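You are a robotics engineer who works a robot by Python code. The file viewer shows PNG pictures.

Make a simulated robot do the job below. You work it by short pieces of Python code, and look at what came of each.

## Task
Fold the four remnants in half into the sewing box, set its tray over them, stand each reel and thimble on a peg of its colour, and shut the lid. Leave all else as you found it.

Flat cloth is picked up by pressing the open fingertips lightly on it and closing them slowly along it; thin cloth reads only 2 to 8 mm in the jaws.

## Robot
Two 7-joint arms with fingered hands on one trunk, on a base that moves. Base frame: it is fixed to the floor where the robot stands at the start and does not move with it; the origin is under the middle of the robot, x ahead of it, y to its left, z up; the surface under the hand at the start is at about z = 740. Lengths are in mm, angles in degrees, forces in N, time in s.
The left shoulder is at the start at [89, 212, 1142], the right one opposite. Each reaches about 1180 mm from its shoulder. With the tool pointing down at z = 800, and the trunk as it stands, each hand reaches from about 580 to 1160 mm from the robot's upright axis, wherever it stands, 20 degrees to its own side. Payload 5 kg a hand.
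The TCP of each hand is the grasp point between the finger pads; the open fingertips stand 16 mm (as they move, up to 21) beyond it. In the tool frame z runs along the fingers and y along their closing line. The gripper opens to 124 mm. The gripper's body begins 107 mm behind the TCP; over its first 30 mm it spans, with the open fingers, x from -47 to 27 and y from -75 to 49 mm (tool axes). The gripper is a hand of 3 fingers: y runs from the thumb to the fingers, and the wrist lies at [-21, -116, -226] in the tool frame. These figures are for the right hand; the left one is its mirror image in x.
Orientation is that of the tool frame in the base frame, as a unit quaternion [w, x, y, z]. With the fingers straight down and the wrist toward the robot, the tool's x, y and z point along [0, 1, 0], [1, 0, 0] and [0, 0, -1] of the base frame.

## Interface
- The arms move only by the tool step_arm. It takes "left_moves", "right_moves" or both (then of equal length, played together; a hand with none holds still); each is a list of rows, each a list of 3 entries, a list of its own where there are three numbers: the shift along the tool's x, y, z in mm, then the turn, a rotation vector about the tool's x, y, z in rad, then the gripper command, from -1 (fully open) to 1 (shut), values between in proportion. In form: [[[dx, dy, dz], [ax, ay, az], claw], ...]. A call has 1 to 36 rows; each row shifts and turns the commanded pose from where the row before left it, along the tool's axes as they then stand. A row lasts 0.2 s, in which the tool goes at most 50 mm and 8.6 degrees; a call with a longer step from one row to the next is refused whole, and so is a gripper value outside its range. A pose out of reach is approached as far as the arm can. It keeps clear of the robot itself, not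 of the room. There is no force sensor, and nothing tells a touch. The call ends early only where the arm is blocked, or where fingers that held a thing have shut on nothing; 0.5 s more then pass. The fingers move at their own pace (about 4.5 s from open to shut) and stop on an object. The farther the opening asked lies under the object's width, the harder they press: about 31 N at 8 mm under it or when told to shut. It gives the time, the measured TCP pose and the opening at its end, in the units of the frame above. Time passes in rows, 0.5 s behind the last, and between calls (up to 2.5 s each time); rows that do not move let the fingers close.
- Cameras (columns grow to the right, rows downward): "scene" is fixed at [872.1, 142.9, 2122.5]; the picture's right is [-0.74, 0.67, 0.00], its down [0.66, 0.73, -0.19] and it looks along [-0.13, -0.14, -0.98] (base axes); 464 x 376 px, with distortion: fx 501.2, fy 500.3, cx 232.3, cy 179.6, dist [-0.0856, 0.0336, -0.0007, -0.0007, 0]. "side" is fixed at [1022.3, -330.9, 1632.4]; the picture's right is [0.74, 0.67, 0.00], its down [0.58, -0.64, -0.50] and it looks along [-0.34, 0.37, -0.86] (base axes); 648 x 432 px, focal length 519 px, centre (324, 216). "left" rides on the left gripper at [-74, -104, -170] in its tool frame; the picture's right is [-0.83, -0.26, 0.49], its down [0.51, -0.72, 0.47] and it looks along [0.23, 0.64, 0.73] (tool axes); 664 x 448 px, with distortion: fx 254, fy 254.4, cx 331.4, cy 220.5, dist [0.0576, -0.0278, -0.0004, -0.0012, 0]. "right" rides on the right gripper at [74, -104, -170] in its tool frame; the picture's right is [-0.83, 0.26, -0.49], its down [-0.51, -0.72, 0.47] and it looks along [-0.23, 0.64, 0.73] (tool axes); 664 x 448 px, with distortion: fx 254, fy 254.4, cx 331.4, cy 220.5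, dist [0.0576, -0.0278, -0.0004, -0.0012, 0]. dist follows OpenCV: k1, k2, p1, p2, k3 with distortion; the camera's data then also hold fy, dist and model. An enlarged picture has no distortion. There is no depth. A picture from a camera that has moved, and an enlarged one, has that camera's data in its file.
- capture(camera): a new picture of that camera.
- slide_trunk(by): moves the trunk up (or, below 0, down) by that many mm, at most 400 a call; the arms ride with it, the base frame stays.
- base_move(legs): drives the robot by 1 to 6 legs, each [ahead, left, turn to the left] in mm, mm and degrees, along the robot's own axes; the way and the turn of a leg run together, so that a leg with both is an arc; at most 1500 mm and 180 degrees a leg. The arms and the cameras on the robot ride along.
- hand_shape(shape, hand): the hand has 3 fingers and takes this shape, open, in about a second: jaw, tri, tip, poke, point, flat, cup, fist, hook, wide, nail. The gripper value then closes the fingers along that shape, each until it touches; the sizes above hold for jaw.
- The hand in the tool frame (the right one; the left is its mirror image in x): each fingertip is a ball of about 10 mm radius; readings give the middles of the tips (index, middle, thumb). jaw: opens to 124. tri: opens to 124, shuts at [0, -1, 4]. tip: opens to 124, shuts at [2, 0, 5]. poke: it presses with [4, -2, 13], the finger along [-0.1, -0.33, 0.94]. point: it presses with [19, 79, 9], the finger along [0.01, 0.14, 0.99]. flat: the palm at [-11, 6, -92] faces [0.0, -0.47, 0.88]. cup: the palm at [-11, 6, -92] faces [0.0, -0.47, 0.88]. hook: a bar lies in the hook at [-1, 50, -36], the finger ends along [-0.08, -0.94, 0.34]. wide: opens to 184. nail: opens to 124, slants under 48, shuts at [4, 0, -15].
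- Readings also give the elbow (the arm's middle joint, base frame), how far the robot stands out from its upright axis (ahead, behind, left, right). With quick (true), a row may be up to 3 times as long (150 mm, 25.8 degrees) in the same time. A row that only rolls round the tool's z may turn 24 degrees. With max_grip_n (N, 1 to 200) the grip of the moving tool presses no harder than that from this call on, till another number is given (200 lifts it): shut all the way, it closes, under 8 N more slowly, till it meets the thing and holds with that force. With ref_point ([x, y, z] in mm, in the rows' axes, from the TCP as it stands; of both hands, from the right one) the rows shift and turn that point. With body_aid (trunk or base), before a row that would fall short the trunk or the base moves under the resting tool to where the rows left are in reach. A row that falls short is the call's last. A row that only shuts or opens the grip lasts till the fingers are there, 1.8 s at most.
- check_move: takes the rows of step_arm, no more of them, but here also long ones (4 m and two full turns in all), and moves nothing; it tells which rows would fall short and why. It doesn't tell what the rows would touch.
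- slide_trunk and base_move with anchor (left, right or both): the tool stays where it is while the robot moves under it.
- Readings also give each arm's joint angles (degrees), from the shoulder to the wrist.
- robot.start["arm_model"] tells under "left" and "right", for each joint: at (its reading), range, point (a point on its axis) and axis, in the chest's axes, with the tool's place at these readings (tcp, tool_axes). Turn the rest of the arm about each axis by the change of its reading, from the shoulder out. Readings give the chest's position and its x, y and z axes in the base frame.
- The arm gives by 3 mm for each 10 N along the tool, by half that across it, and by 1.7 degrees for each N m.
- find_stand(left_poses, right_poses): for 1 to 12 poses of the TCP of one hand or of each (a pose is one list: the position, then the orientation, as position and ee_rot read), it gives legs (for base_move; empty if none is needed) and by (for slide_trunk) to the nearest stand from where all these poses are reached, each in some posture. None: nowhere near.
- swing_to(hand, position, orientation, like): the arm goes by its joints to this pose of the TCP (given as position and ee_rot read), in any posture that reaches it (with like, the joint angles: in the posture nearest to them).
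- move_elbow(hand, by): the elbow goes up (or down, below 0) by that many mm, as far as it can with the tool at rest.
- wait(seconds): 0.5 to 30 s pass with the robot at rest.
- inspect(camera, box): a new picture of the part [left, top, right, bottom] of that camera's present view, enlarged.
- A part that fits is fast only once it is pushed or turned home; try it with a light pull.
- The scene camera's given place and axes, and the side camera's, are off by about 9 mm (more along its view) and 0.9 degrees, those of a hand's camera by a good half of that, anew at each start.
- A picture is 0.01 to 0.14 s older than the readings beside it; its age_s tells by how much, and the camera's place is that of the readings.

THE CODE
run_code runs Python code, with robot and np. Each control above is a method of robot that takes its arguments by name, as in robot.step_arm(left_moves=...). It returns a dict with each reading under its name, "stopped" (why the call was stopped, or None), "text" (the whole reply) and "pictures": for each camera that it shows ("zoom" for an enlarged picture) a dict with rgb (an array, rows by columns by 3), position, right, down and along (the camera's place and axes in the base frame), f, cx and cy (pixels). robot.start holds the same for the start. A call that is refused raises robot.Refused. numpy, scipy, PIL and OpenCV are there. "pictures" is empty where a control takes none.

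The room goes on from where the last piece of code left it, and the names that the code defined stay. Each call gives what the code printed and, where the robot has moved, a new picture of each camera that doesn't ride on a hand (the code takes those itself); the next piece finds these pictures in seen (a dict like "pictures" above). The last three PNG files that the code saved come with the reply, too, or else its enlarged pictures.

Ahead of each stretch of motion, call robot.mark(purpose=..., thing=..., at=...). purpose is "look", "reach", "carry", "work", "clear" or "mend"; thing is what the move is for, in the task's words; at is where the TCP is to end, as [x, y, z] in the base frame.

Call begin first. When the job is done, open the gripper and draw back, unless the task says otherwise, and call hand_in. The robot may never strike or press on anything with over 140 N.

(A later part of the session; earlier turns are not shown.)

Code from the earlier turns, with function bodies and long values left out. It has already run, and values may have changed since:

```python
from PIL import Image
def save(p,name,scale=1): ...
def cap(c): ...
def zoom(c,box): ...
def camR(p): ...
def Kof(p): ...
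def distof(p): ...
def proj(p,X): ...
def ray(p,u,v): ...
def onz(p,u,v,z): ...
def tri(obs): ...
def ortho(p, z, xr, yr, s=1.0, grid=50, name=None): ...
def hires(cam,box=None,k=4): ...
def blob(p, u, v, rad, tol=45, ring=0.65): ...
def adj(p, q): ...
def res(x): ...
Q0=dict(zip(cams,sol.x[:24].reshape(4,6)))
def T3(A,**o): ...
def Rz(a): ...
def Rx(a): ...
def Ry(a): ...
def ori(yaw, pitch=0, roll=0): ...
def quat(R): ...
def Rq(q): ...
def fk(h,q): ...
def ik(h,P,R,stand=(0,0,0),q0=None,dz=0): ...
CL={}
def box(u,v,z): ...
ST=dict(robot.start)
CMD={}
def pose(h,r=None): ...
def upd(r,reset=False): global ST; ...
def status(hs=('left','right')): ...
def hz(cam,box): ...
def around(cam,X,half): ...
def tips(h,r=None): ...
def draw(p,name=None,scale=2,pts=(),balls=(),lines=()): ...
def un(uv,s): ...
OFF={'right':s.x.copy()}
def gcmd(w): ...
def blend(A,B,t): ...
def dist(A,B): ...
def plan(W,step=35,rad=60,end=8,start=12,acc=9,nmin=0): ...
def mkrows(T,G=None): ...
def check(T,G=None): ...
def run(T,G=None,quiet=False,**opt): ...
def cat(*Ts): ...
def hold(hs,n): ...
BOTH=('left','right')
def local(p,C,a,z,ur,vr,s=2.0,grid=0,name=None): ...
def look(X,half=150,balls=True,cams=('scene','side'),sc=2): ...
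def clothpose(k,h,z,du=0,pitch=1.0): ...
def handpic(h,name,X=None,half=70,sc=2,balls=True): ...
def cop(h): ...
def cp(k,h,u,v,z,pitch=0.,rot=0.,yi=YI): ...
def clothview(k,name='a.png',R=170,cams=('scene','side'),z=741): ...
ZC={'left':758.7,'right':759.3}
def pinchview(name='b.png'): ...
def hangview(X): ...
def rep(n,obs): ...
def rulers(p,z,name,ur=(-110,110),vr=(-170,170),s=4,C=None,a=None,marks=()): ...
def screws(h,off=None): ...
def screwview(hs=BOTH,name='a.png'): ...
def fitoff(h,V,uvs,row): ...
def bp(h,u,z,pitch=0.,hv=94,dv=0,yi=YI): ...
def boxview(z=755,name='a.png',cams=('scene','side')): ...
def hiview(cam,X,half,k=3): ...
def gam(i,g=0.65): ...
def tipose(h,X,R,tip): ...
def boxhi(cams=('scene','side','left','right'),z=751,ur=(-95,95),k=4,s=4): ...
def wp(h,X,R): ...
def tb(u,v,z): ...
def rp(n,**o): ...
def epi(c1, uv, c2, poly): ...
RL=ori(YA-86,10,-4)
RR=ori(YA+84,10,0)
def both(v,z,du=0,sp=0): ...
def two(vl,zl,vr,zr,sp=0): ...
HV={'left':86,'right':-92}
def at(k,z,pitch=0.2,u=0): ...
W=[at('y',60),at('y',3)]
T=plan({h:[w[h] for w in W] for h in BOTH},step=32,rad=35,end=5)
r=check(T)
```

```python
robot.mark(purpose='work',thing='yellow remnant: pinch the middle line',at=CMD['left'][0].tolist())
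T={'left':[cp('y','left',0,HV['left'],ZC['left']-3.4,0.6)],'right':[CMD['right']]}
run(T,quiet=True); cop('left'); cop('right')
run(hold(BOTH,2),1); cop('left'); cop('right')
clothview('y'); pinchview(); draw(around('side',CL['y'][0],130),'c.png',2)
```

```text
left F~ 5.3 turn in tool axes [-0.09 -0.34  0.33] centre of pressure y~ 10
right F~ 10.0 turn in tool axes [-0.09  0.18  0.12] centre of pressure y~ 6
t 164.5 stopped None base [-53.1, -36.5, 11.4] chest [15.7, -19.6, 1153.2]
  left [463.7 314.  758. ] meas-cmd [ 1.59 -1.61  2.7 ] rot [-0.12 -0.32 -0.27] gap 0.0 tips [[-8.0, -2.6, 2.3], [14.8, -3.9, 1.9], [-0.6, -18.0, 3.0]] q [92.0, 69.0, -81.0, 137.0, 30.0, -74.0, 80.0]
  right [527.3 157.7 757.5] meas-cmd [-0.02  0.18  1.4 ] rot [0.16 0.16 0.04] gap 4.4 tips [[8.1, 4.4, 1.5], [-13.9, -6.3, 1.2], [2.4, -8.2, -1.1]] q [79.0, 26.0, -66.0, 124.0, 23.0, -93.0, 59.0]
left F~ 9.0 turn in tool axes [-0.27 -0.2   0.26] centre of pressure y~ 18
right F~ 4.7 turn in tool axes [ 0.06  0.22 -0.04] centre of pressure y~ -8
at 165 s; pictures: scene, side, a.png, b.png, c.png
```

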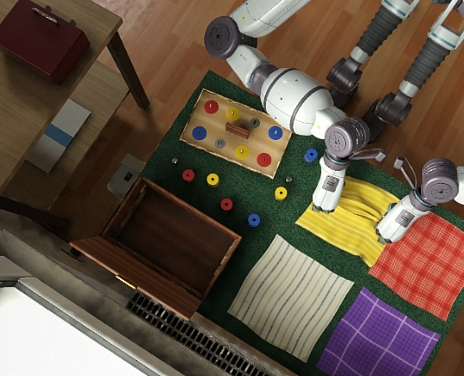

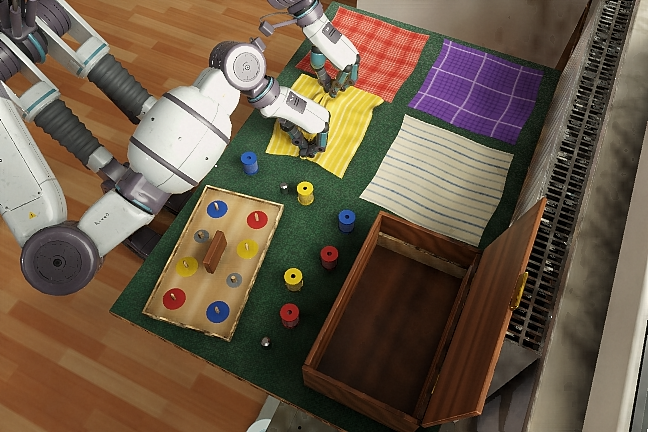

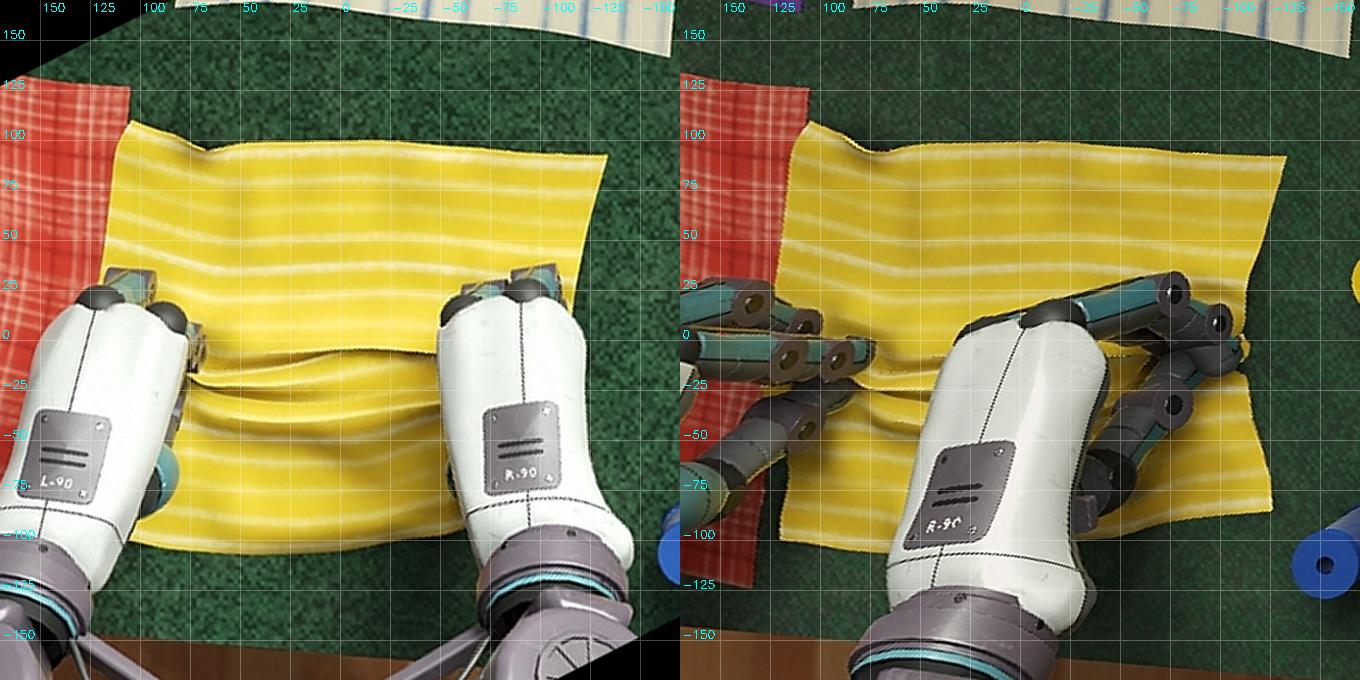

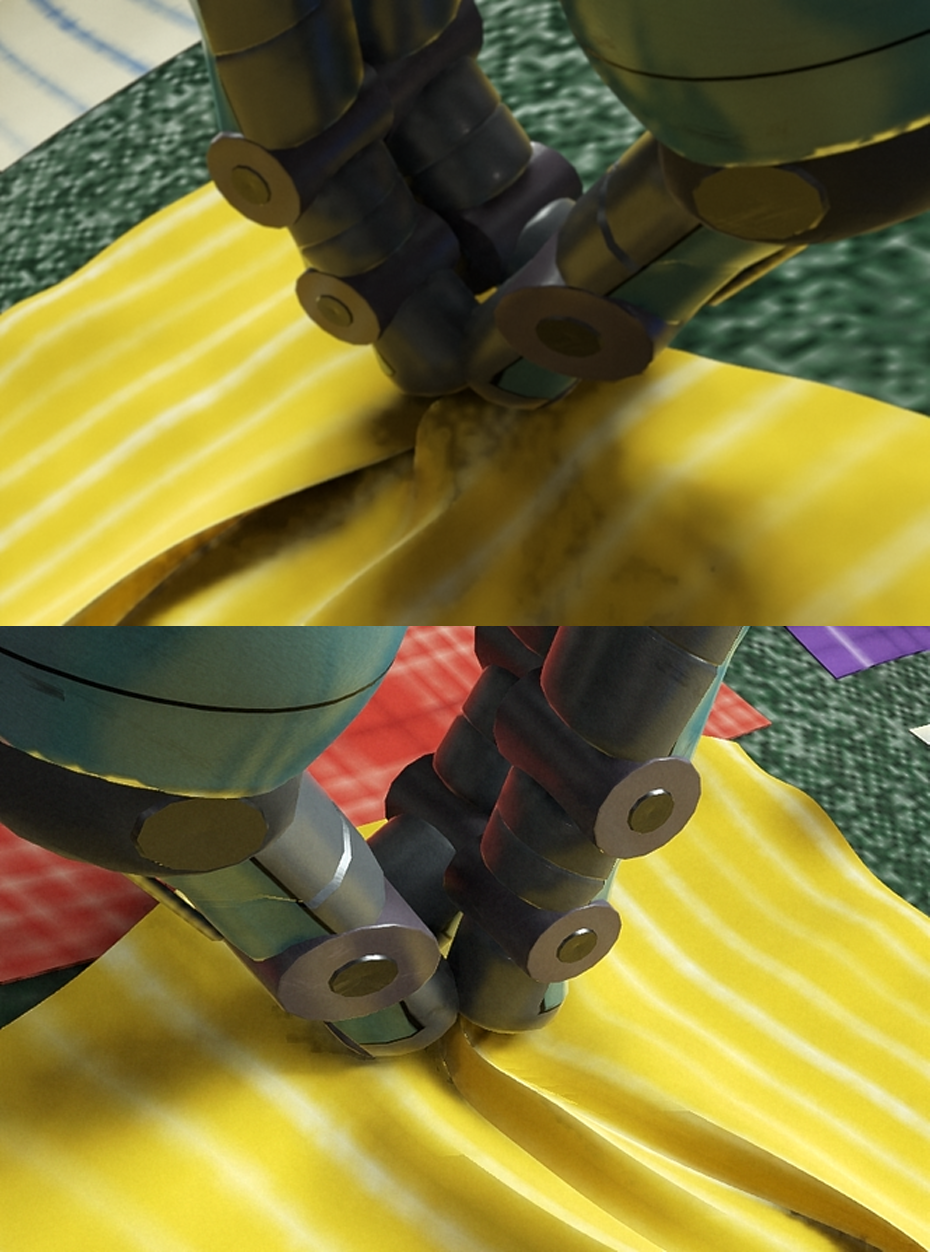

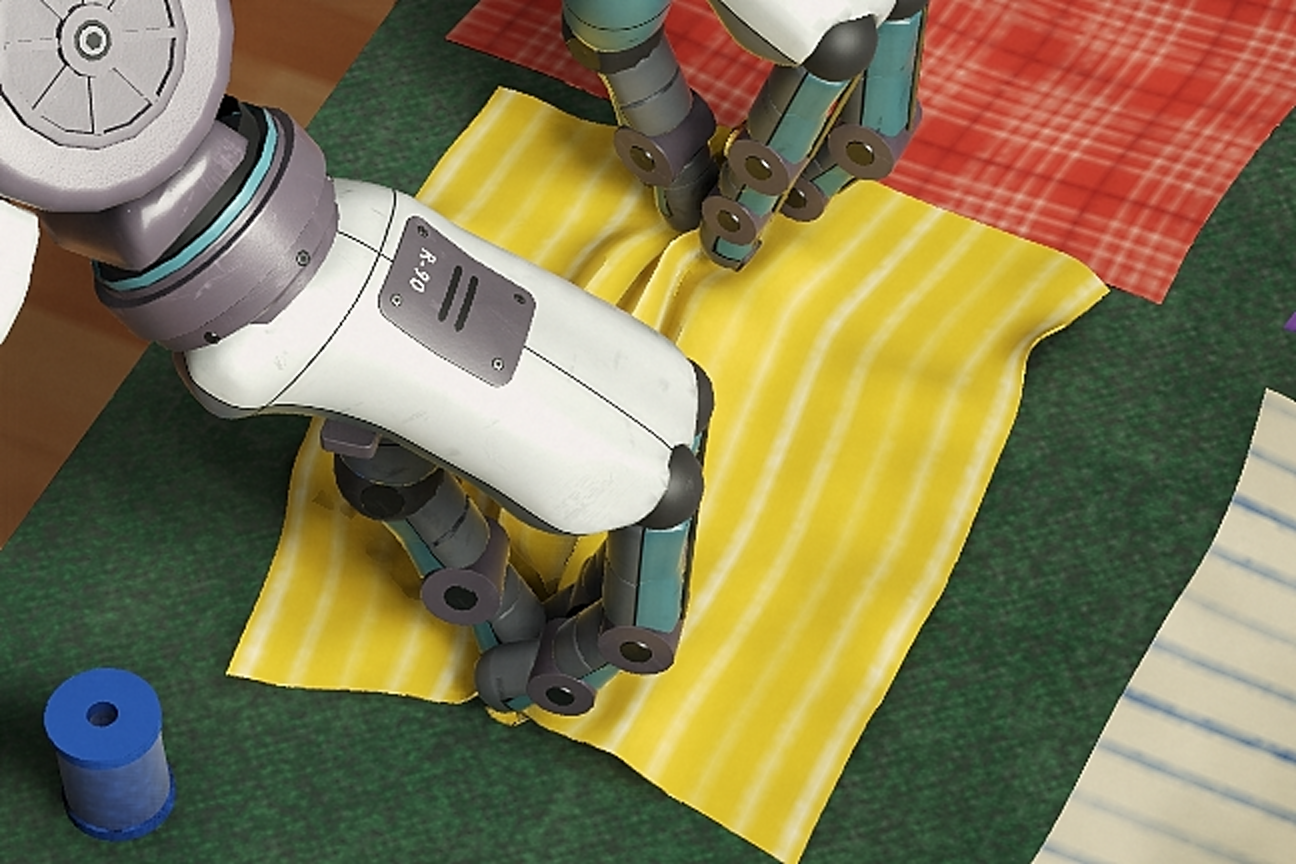

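```python
robot.mark(purpose='carry',thing='yellow remnant',at=at('y',30)['left'][0].tolist())
run(plan({h:[at('y',30)[h]] for h in BOTH},step=10,start=3,acc=1.5,end=6)); cop('left'); cop('right')
clothview('y'); pinchview(); draw(around('side',CL['y'][0],130),'c.png',2)
```

```text
t 166.6 stopped None base [-53.1, -36.5, 11.4] chest [16.6, -19.1, 1152.9]
  left [462.7 315.2 786.9] meas-cmd [ 0.59 -0.41 -1.8 ] rot [ 0.22 -0.02 -0.17] gap 0.0 tips [[-7.5, -3.6, 2.4], [15.0, -1.6, 2.9], [2.0, -13.7, 1.3]] q [94.0, 70.0, -79.0, 139.0, 34.0, -77.0, 78.0]
  right [528.2 157.5 788.8] meas-cmd [ 0.88 -0.02 -0.5 ] rot [ 0.16  0.16 -0.12] gap 0.8 tips [[13.7, 3.8, 2.5], [-14.5, -4.9, -0.7], [1.1, -2.6, -1.7]] q [81.0, 25.0, -64.0, 125.0, 25.0, -96.0, 58.0]
left F~ -6.0 turn in tool axes [-0.07  0.21  0.17] centre of pressure y~ 44
right F~ -1.7 turn in tool axes [0.06 0.22 0.12] centre of pressure y~ -37
at 167 s; pictures: scene, side, a.png, b.png, c.png
```

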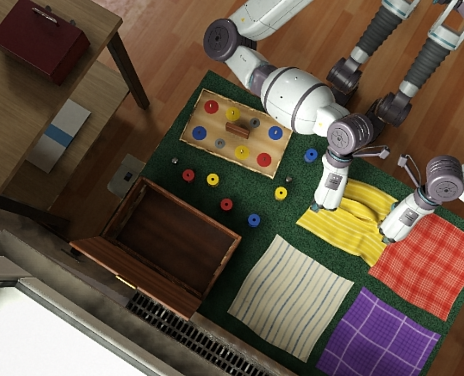

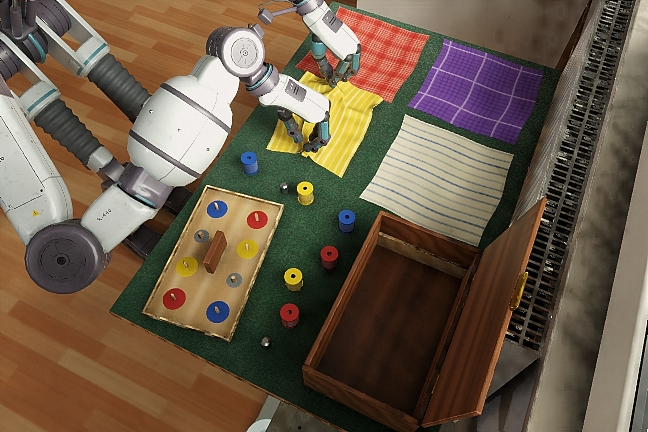

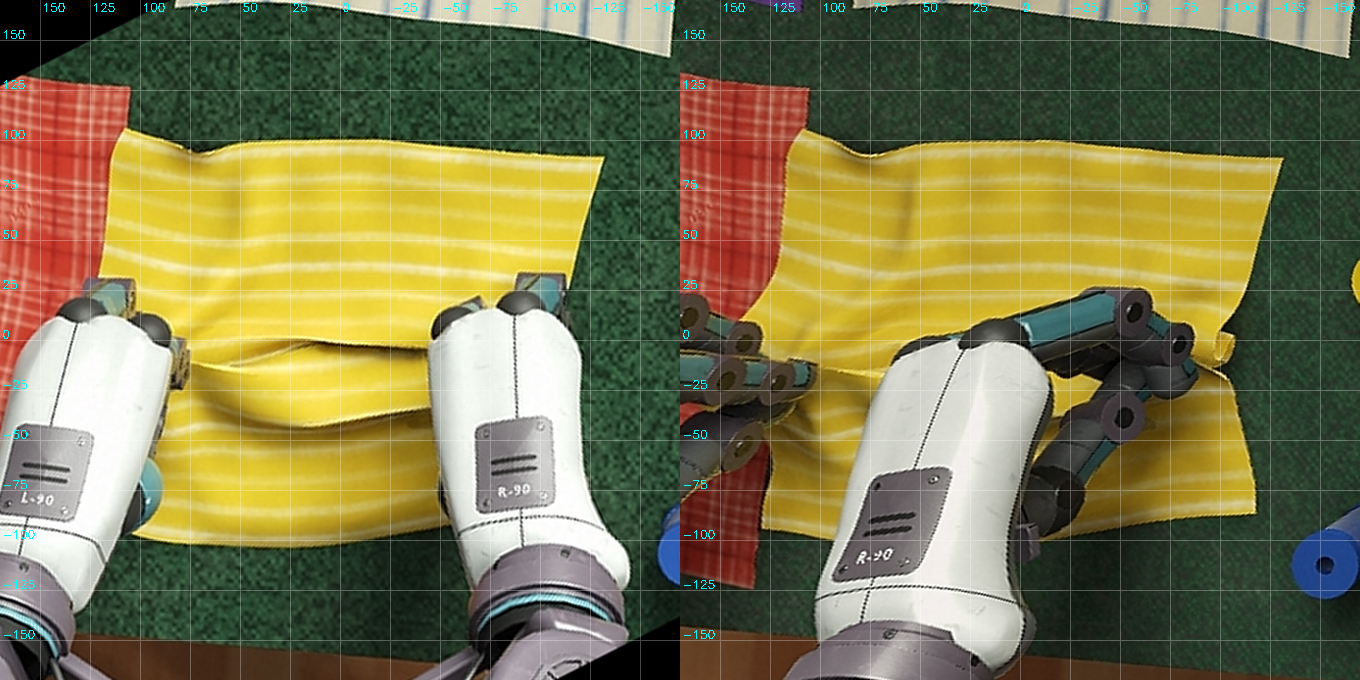

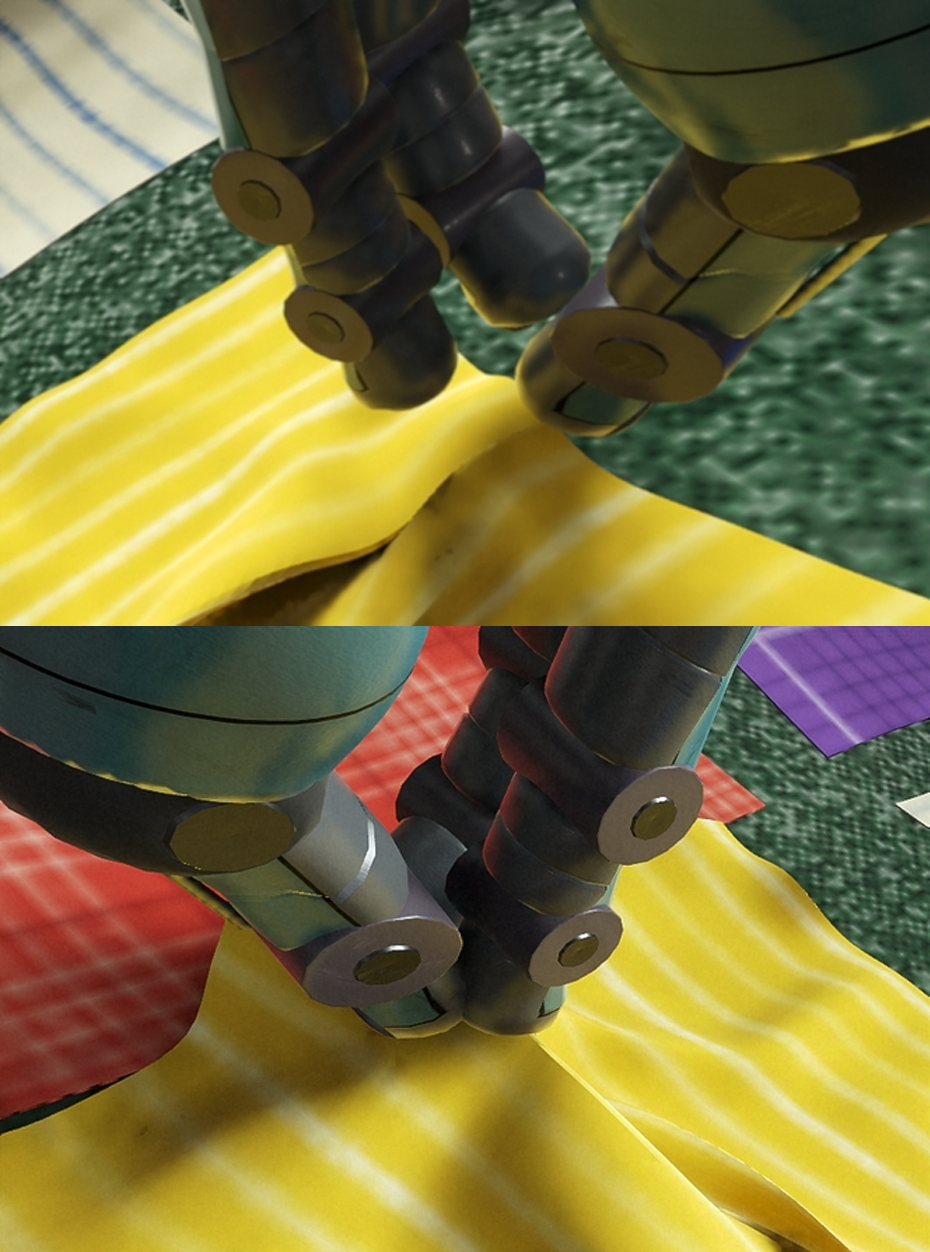

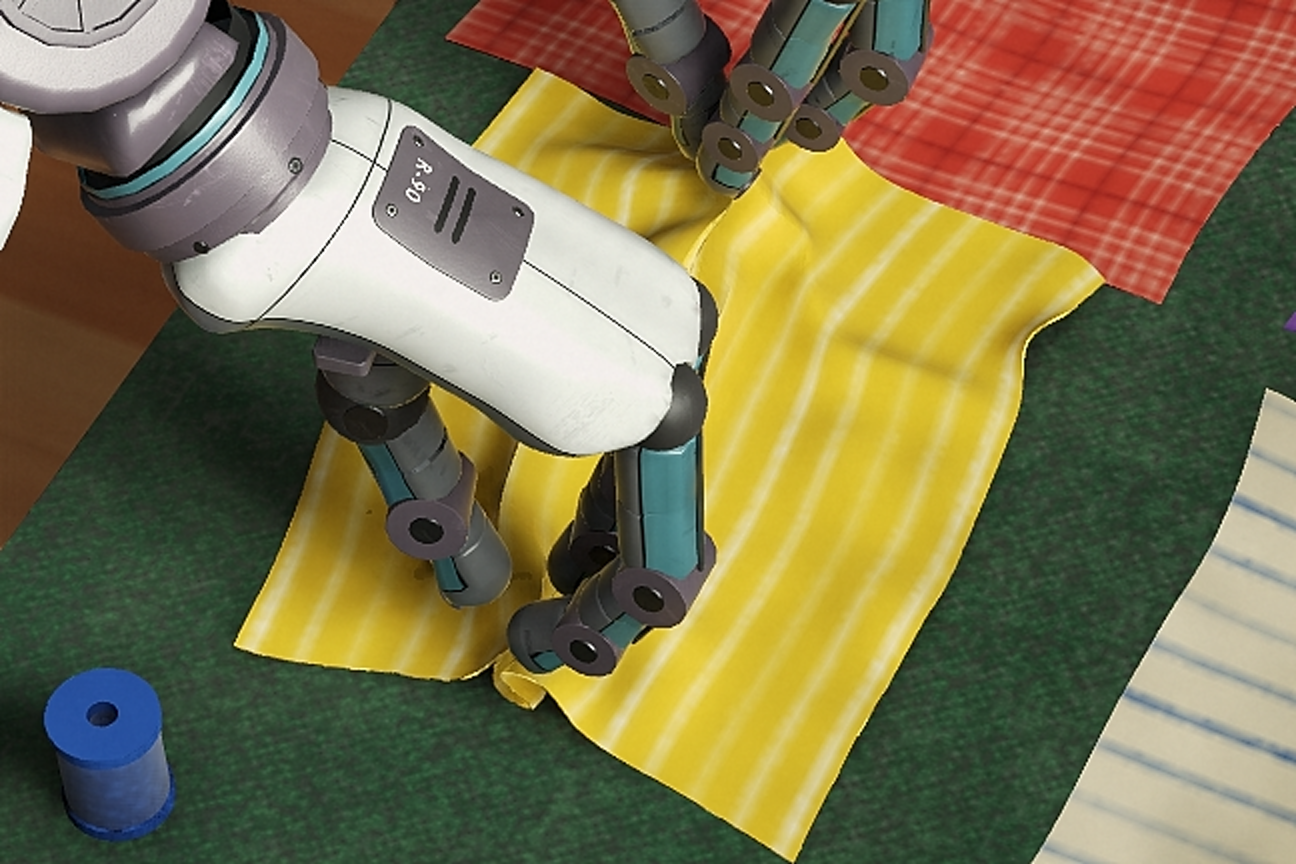

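```python
r=robot.capture(camera='left'); print(r['text'])
print({k:v for k,v in r.items() if k not in('pictures','text')})
print(ST['text'])
draw(around('side',pose('right')[0]+[0,0,-20],45),'a.png',2); draw(around('side',pose('left')[0]+[0,0,-10],45),'b.png',2)
Image.fromarray(np.vstack([draw(adj(cap(h),Q0[h]),None,1.5) for h in BOTH])).save('c.png')
```

```text
taken
{'stopped': None, 'taken': ''}
clock: 166.6
left_position: [462.7, 315.2, 786.9]
left_ee_rot: [0.0, 0.605, 0.796, 0.003]
left_finger_gap: 0.0
left_shape: jaw
left_fingertips: [[-7.5, -3.6, 2.4], [15.0, -1.6, 2.9], [2.0, -13.7, 1.3]]
left_joint angles: [93.9, 69.8, -78.9, 138.7, 34.5, -76.9, 77.9]
left_elbow: [77.1, 655.0, 1050.1]
right_position: [528.2, 157.5, 788.8]
right_ee_rot: [-0.001, 0.518, 0.855, 0.002]
right_finger_gap: 0.8
right_shape: jaw
right_fingertips: [[13.7, 3.8, 2.5], [-14.5, -4.9, -0.7], [1.1, -2.6, -1.7]]
right_joint angles: [80.7, 25.3, -63.6, 124.9, 25.4, -96.4, 58.4]
right_elbow: [441.9, -328.2, 851.0]
left joints allow a turn about the tool's z of: [250.0, -90.0]
right joints allow a turn about the tool's z of: [30.0, -240.0]
trunk travel left (down, up): [-333.0, 230.0]
robot x, y, heading: [-53.1, -36.5, 11.4]
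stands out: [670.0, 290.0, 730.0, 480.0]
chest position: [16.6, -19.1, 1152.9]
chest axes: [[0.8186, 0.1659, -0.5499], [-0.1986, 0.9801, 0.0001], [0.539, 0.1091, 0.8352]]
at 167 s; pictures: a.png, b.png, c.png
```

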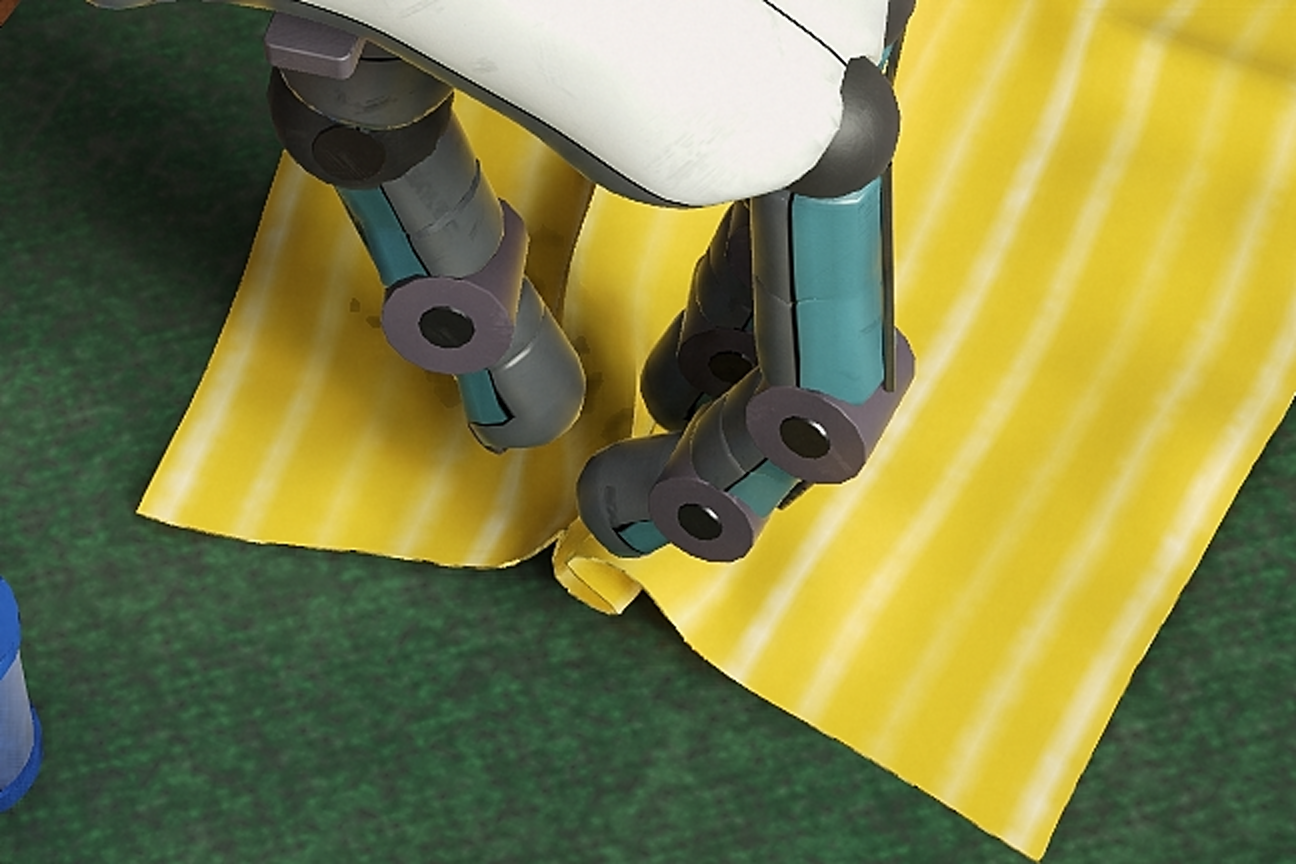

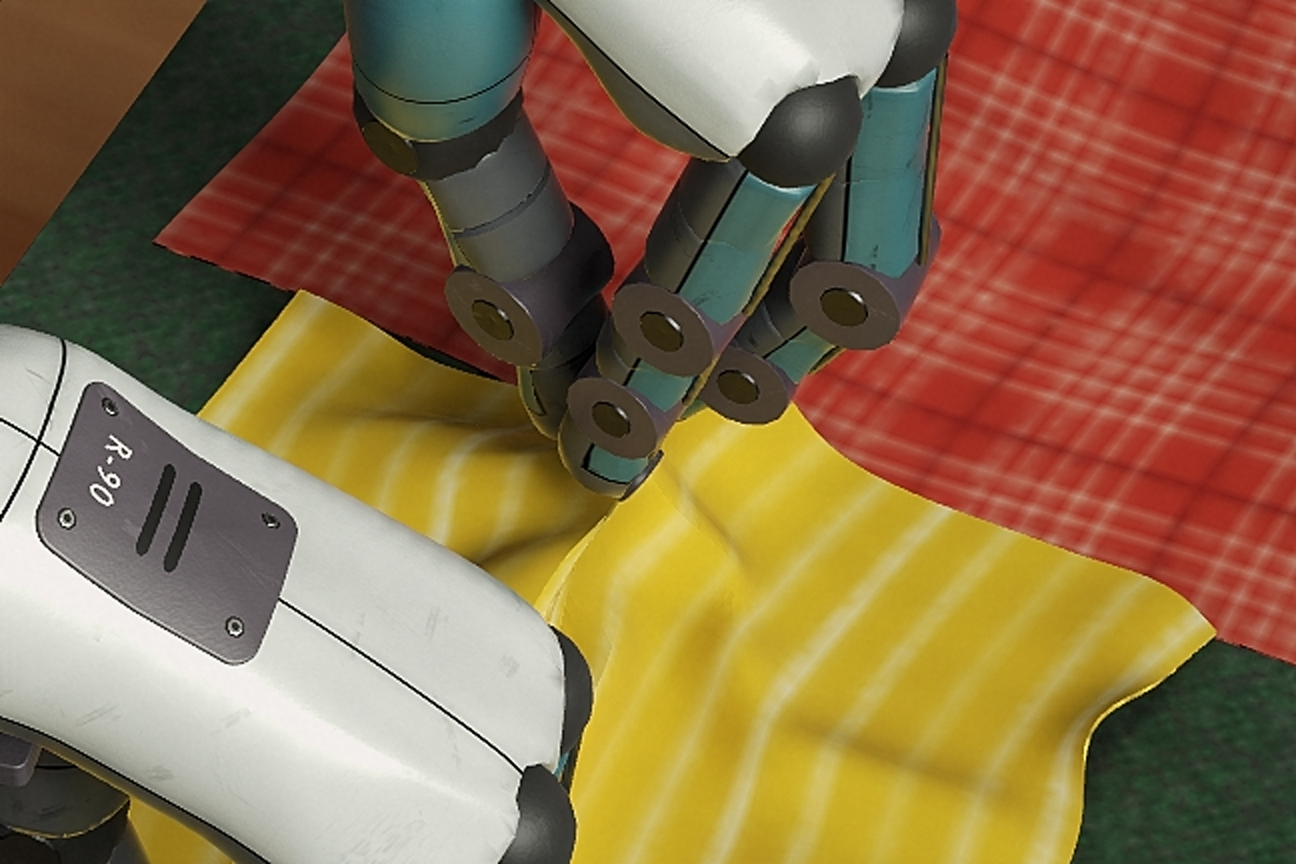

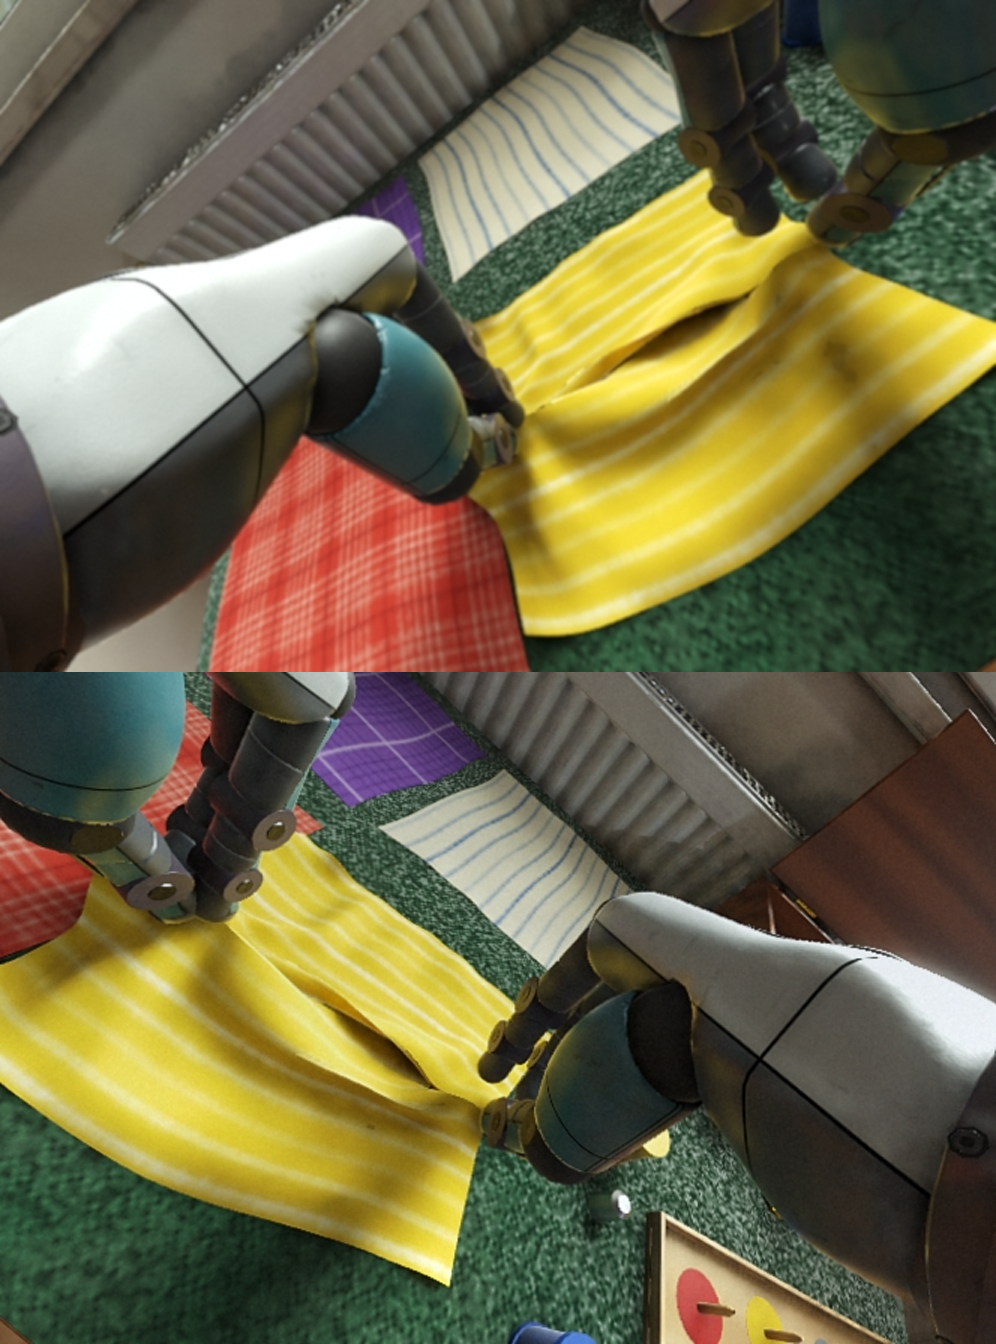

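```python
robot.mark(purpose='mend',thing='yellow remnant: smooth out the tuck',at=at('y',-2)['left'][0].tolist())
T=plan({'left':[cp('y','left',0,HV['left'],ZC['left']-2.2,0.6)],'right':[cp('y','right',-4,HV['right'],ZC['right']-2.0,0.2)]},step=6,start=2,acc=1.0,end=3,nmin=8)
run(T,{'left':1,'right':gcmd(42)}); cop('left'); cop('right')
run(hold(BOTH,2),{'left':gcmd(58),'right':gcmd(102)}); cop('left'); cop('right')
clothview('y'); pinchview(); draw(around('side',CL['y'][0],130),'c.png',2)
```

```text
t 169.7 stopped None base [-53.1, -36.5, 11.4] chest [16.3, -19.4, 1152.3]
  left [463.9 314.8 756.8] meas-cmd [ 1.79 -0.81  0.3 ] rot [-0.23 -0.09 -0.17] gap 0.0 tips [[-7.5, -3.6, 2.4], [15.3, -0.7, 3.2], [2.9, -12.1, 1.2]] q [92.0, 69.0, -81.0, 137.0, 30.0, -74.0, 80.0]
  right [524.9 155.9 759.2] meas-cmd [ 1.29 -0.14  1.9 ] rot [ 0.14 -0.1  -0.12] gap 42.1 tips [[8.8, 31.5, 5.0], [-15.4, 30.9, 5.0], [-0.2, -31.8, 3.4]] q [79.0, 26.0, -66.0, 124.0, 23.0, -94.0, 59.0]
left F~ 1.0 turn in tool axes [-0.02 -0.25  0.17] centre of pressure y~ 12
right F~ 6.3 turn in tool axes [-0.15  0.08  0.12] centre of pressure y~ 14
t 172.4 stopped None base [-53.1, -36.5, 11.4] chest [16.7, -19.2, 1152.2]
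  left [464.7 315.3 757.2] meas-cmd [ 2.59 -0.31  0.7 ] rot [ 0.11 -0.2  -0.17] gap 59.0 tips [[-9.3, 38.0, 4.9], [15.6, 39.4, 5.5], [-0.4, -40.2, 3.0]] q [92.0, 69.0, -81.0, 137.0, 30.0, -74.0, 80.0]
  right [524.9 156.3 758.8] meas-cmd [1.29 0.26 1.5 ] rot [ 0.34 -0.22  0.04] gap 70.2 tips [[7.5, 44.8, 5.4], [-16.6, 48.8, 5.2], [0.1, -43.9, 3.1]] q [79.0, 26.0, -66.0, 124.0, 23.0, -93.0, 59.0]
left F~ 2.3 turn in tool axes [-0.22  0.05  0.17] centre of pressure y~ 57
right F~ 5.0 turn in tool axes [-0.35  0.2  -0.04] centre of pressure y~ 41
at 173 s; pictures: scene, side, a.png, b.png, c.png
```

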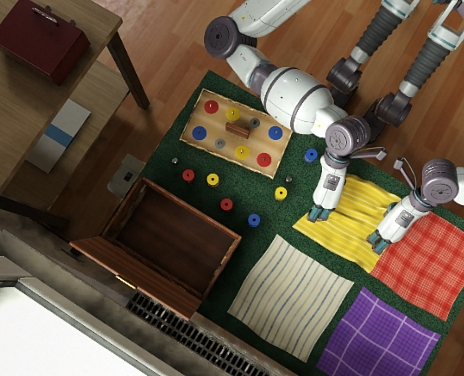

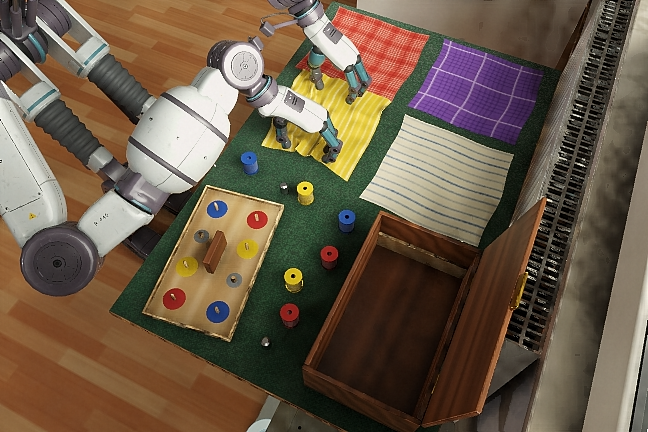

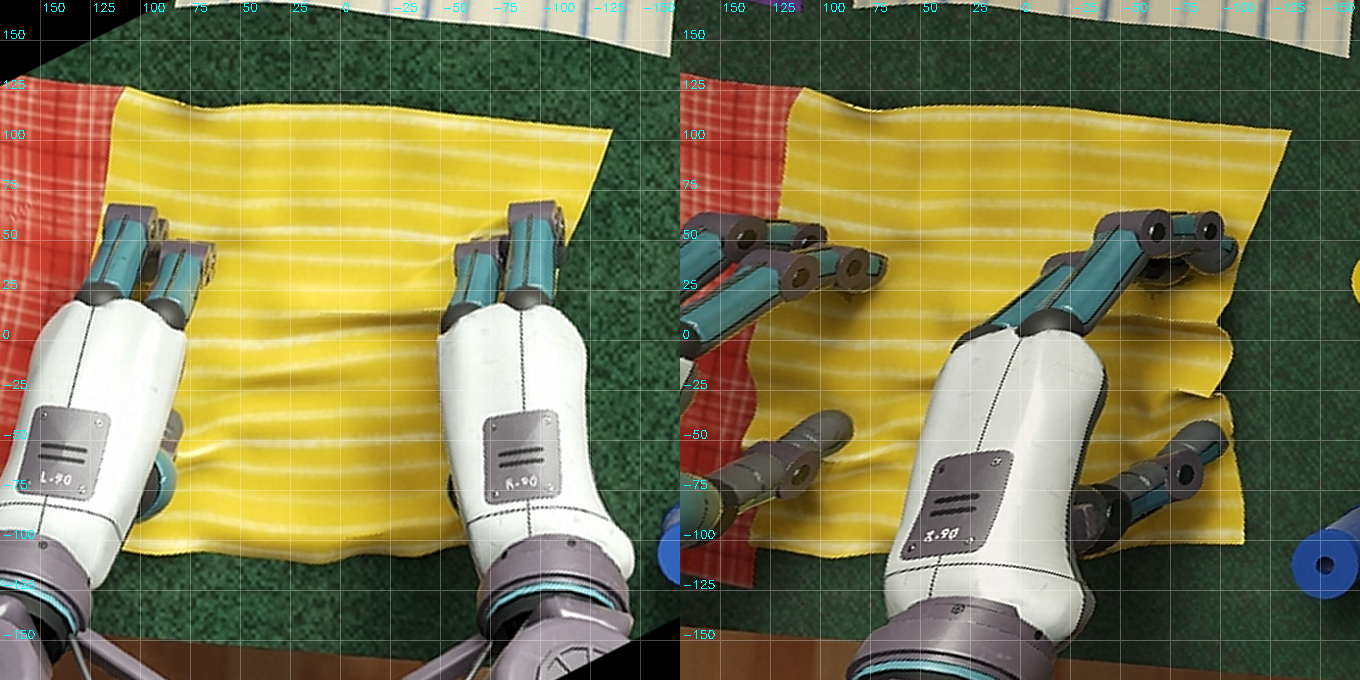

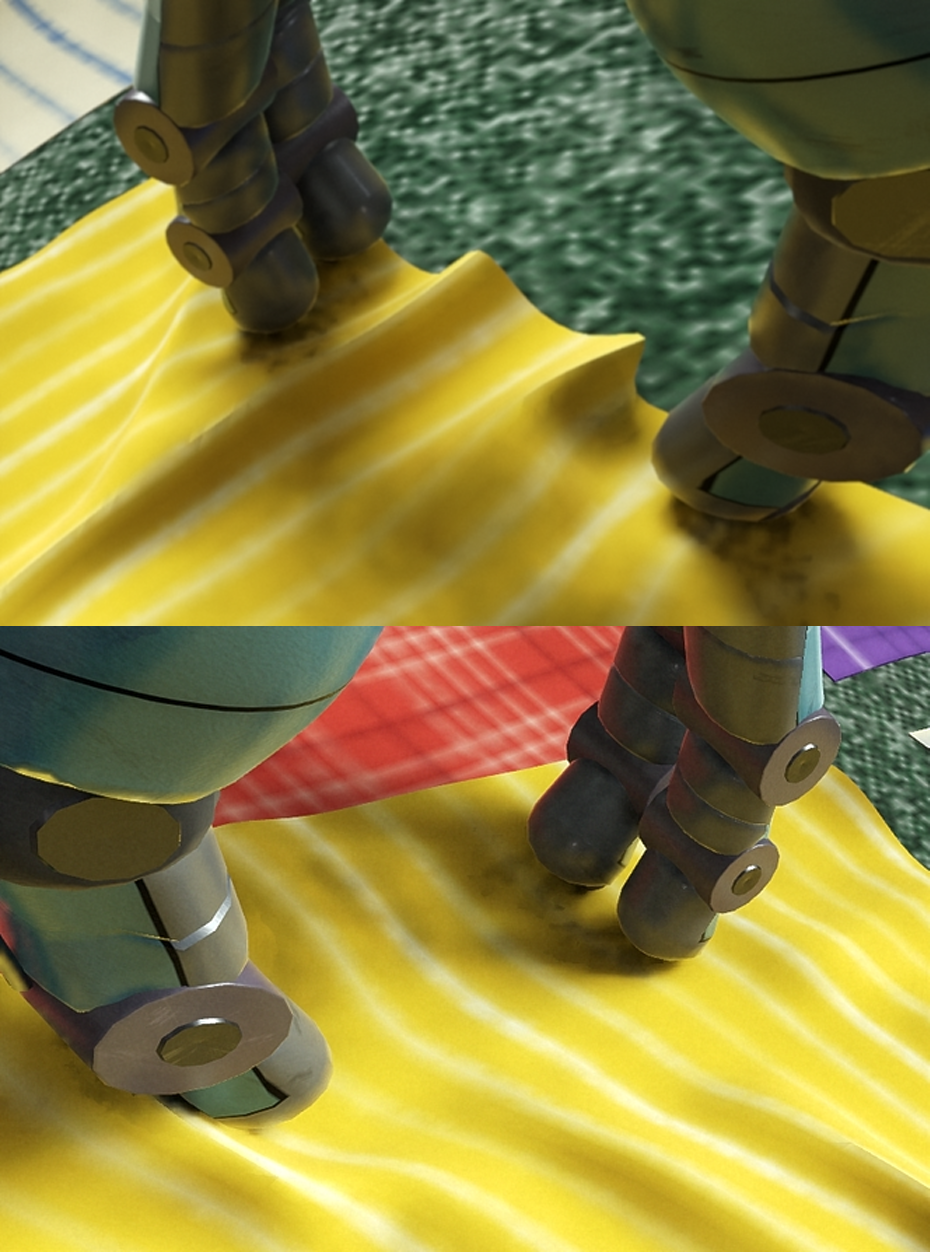

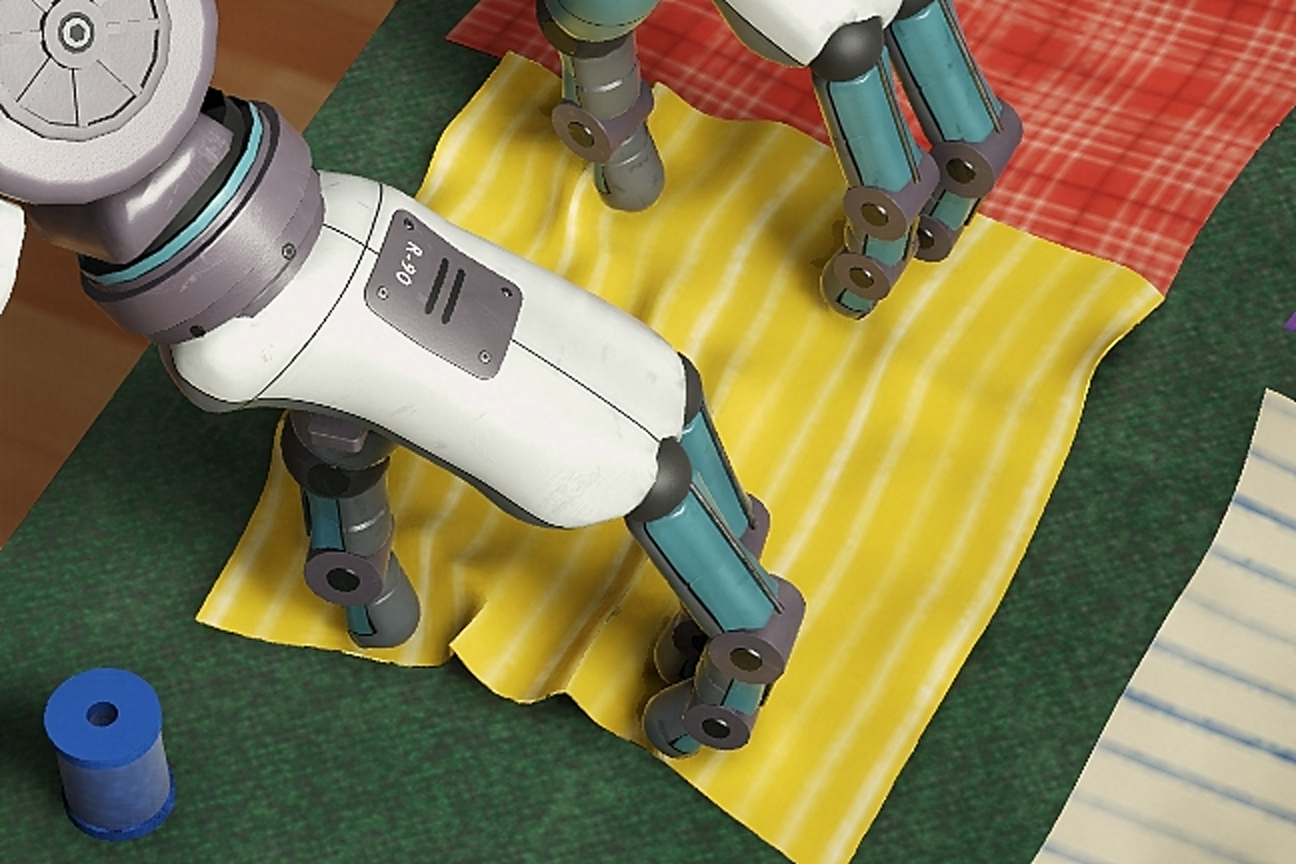

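```python
c,a=CL['y']
def enh(im):
    b=im[...,2].astype(np.float32)/(im[...,0].astype(np.float32)+10); b=np.clip((b-0.05)/0.6,0,1)
    return im
pl=around('right',c+Rz(a)@[0,70,0],110); pr=around('left',c+Rz(a)@[0,-70,0],110); ps=around('side',c,135); pc=around('scene',c,135)
Image.fromarray(np.vstack([np.hstack([local(p,c,a,743,(-80,80),(-10,140),4,grid=10) for p in (pl,ps)]),np.hstack([local(p,c,a,743,(-80,80),(-140,10),4,grid=10) for p in (pr,ps)])])).save('a.png')
for h in BOTH: print(h,np.round((tips(h)+OFF[h]-c)@Rz(a),1).tolist())
```

```text
left [[39.1, 71.4, 9.7], [43.2, 96.0, 9.2], [-37.7, 88.7, 10.5]]
right [[41.1, -80.0, 11.6], [47.6, -103.6, 11.7], [-46.3, -96.7, 13.0]]
at 173 s; pictures: a.png
```

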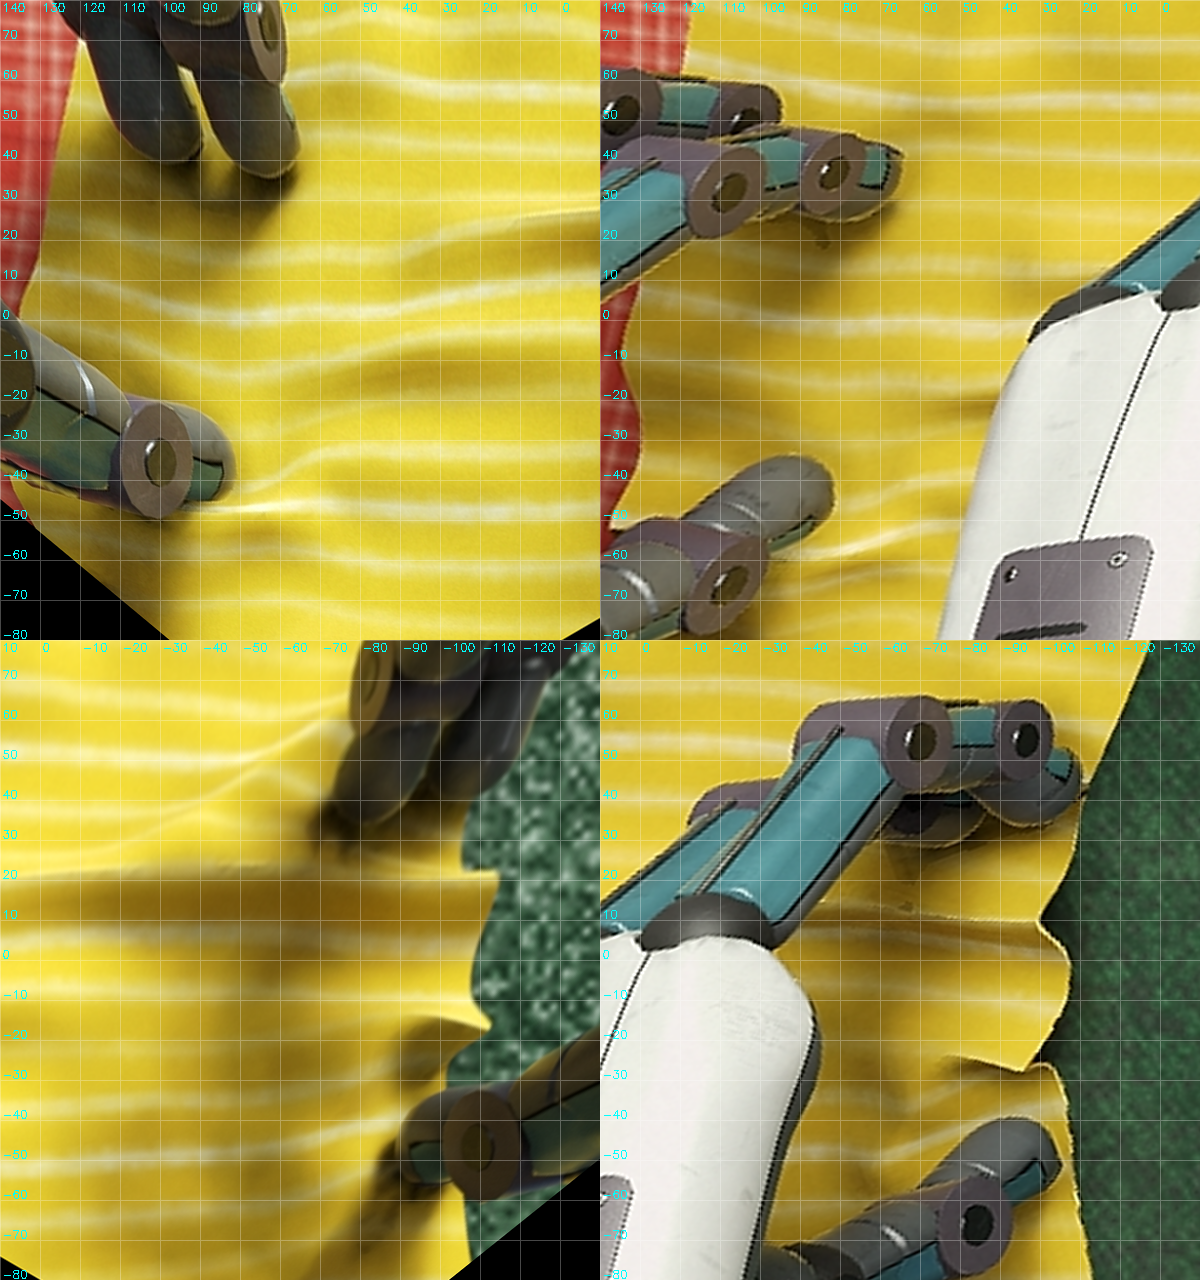

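```python
HV={'left':88,'right':-85}; UU={'left':11.5,'right':14}; PI={'left':0.7,'right':0.4}
def at2(k,z,du=0): return {h:cp(k,h,UU[h]+du,HV[h],ZC[h]+z,PI[h]) for h in BOTH}
robot.mark(purpose='reach',thing='yellow remnant',at=at2('y',-3)['left'][0].tolist())
up={h:(CMD[h][0]+[0,0,15],CMD[h][1]) for h in BOTH}
T1=plan({h:[up[h]] for h in BOTH},step=10,start=8,end=8,nmin=2); 
cur={h:CMD[h] for h in BOTH}; CMD.update(up)
T2=plan({h:[at2('y',14)[h],at2('y',-3.0)[h]] for h in BOTH},step=5,rad=6,start=5,end=2,acc=2); CMD.update(cur)
n1=len(T1['left'])
G={'left':[gcmd(58)]*n1+[gcmd(40)],'right':[gcmd(70)]*n1+[gcmd(38)]}
run(cat(T1,T2),G); cop('left'); cop('right')
def pv(k='y',name='a.png',ur=(-70,70)):
    c,a=CL[k]
    pl=around('right',c+Rz(a)@[0,70,0],110); pr=around('left',c+Rz(a)@[0,-70,0],110); ps=around('side',c,135)
    Image.fromarray(np.vstack([np.hstack([local(p,c,a,743,ur,(-10,140),4,grid=10) for p in (pl,ps)]),np.hstack([local(p,c,a,743,ur,(-140,10),4,grid=10) for p in (pr,ps)])])).save(name)
    for h in BOTH: print(h,np.round((tips(h)+OFF[h]-c)@Rz(a),1).tolist())
pv(); pinchview()
```

```text
t 175.0 stopped None base [-53.1, -36.5, 11.4] chest [15.8, -19.6, 1153.0]
  left [473.2 320.9 757.3] meas-cmd [ 1.15 -0.82  1.6 ] rot [-0.03  0.12 -0.17] gap 58.2 tips [[-8.7, 38.9, 4.9], [15.6, 39.4, 5.5], [-0.6, -39.3, 3.3]] q [92.0, 69.0, -80.0, 136.0, 31.0, -74.0, 78.0]
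  right [538.4 169.3 759.3] meas-cmd [0.66 0.1  3.  ] rot [-0.03  0.39 -0.12] gap 37.7 tips [[7.7, 28.2, 5.2], [-15.3, 29.2, 5.4], [0.1, -29.4, 4.1]] q [80.0, 25.0, -66.0, 121.0, 24.0, -93.0, 58.0]
left F~ 5.3 turn in tool axes [0.13 0.   0.17] centre of pressure y~ -14
right F~ 10.0 turn in tool axes [0.36 0.16 0.12] centre of pressure y~ -21
left [[50.0, 74.0, 9.7], [53.2, 98.1, 9.1], [-26.8, 90.4, 10.5]]
right [[41.9, -74.6, 11.8], [45.3, -97.4, 11.6], [-14.6, -88.1, 12.9]]
at 175 s; pictures: scene, side, a.png, b.png
```

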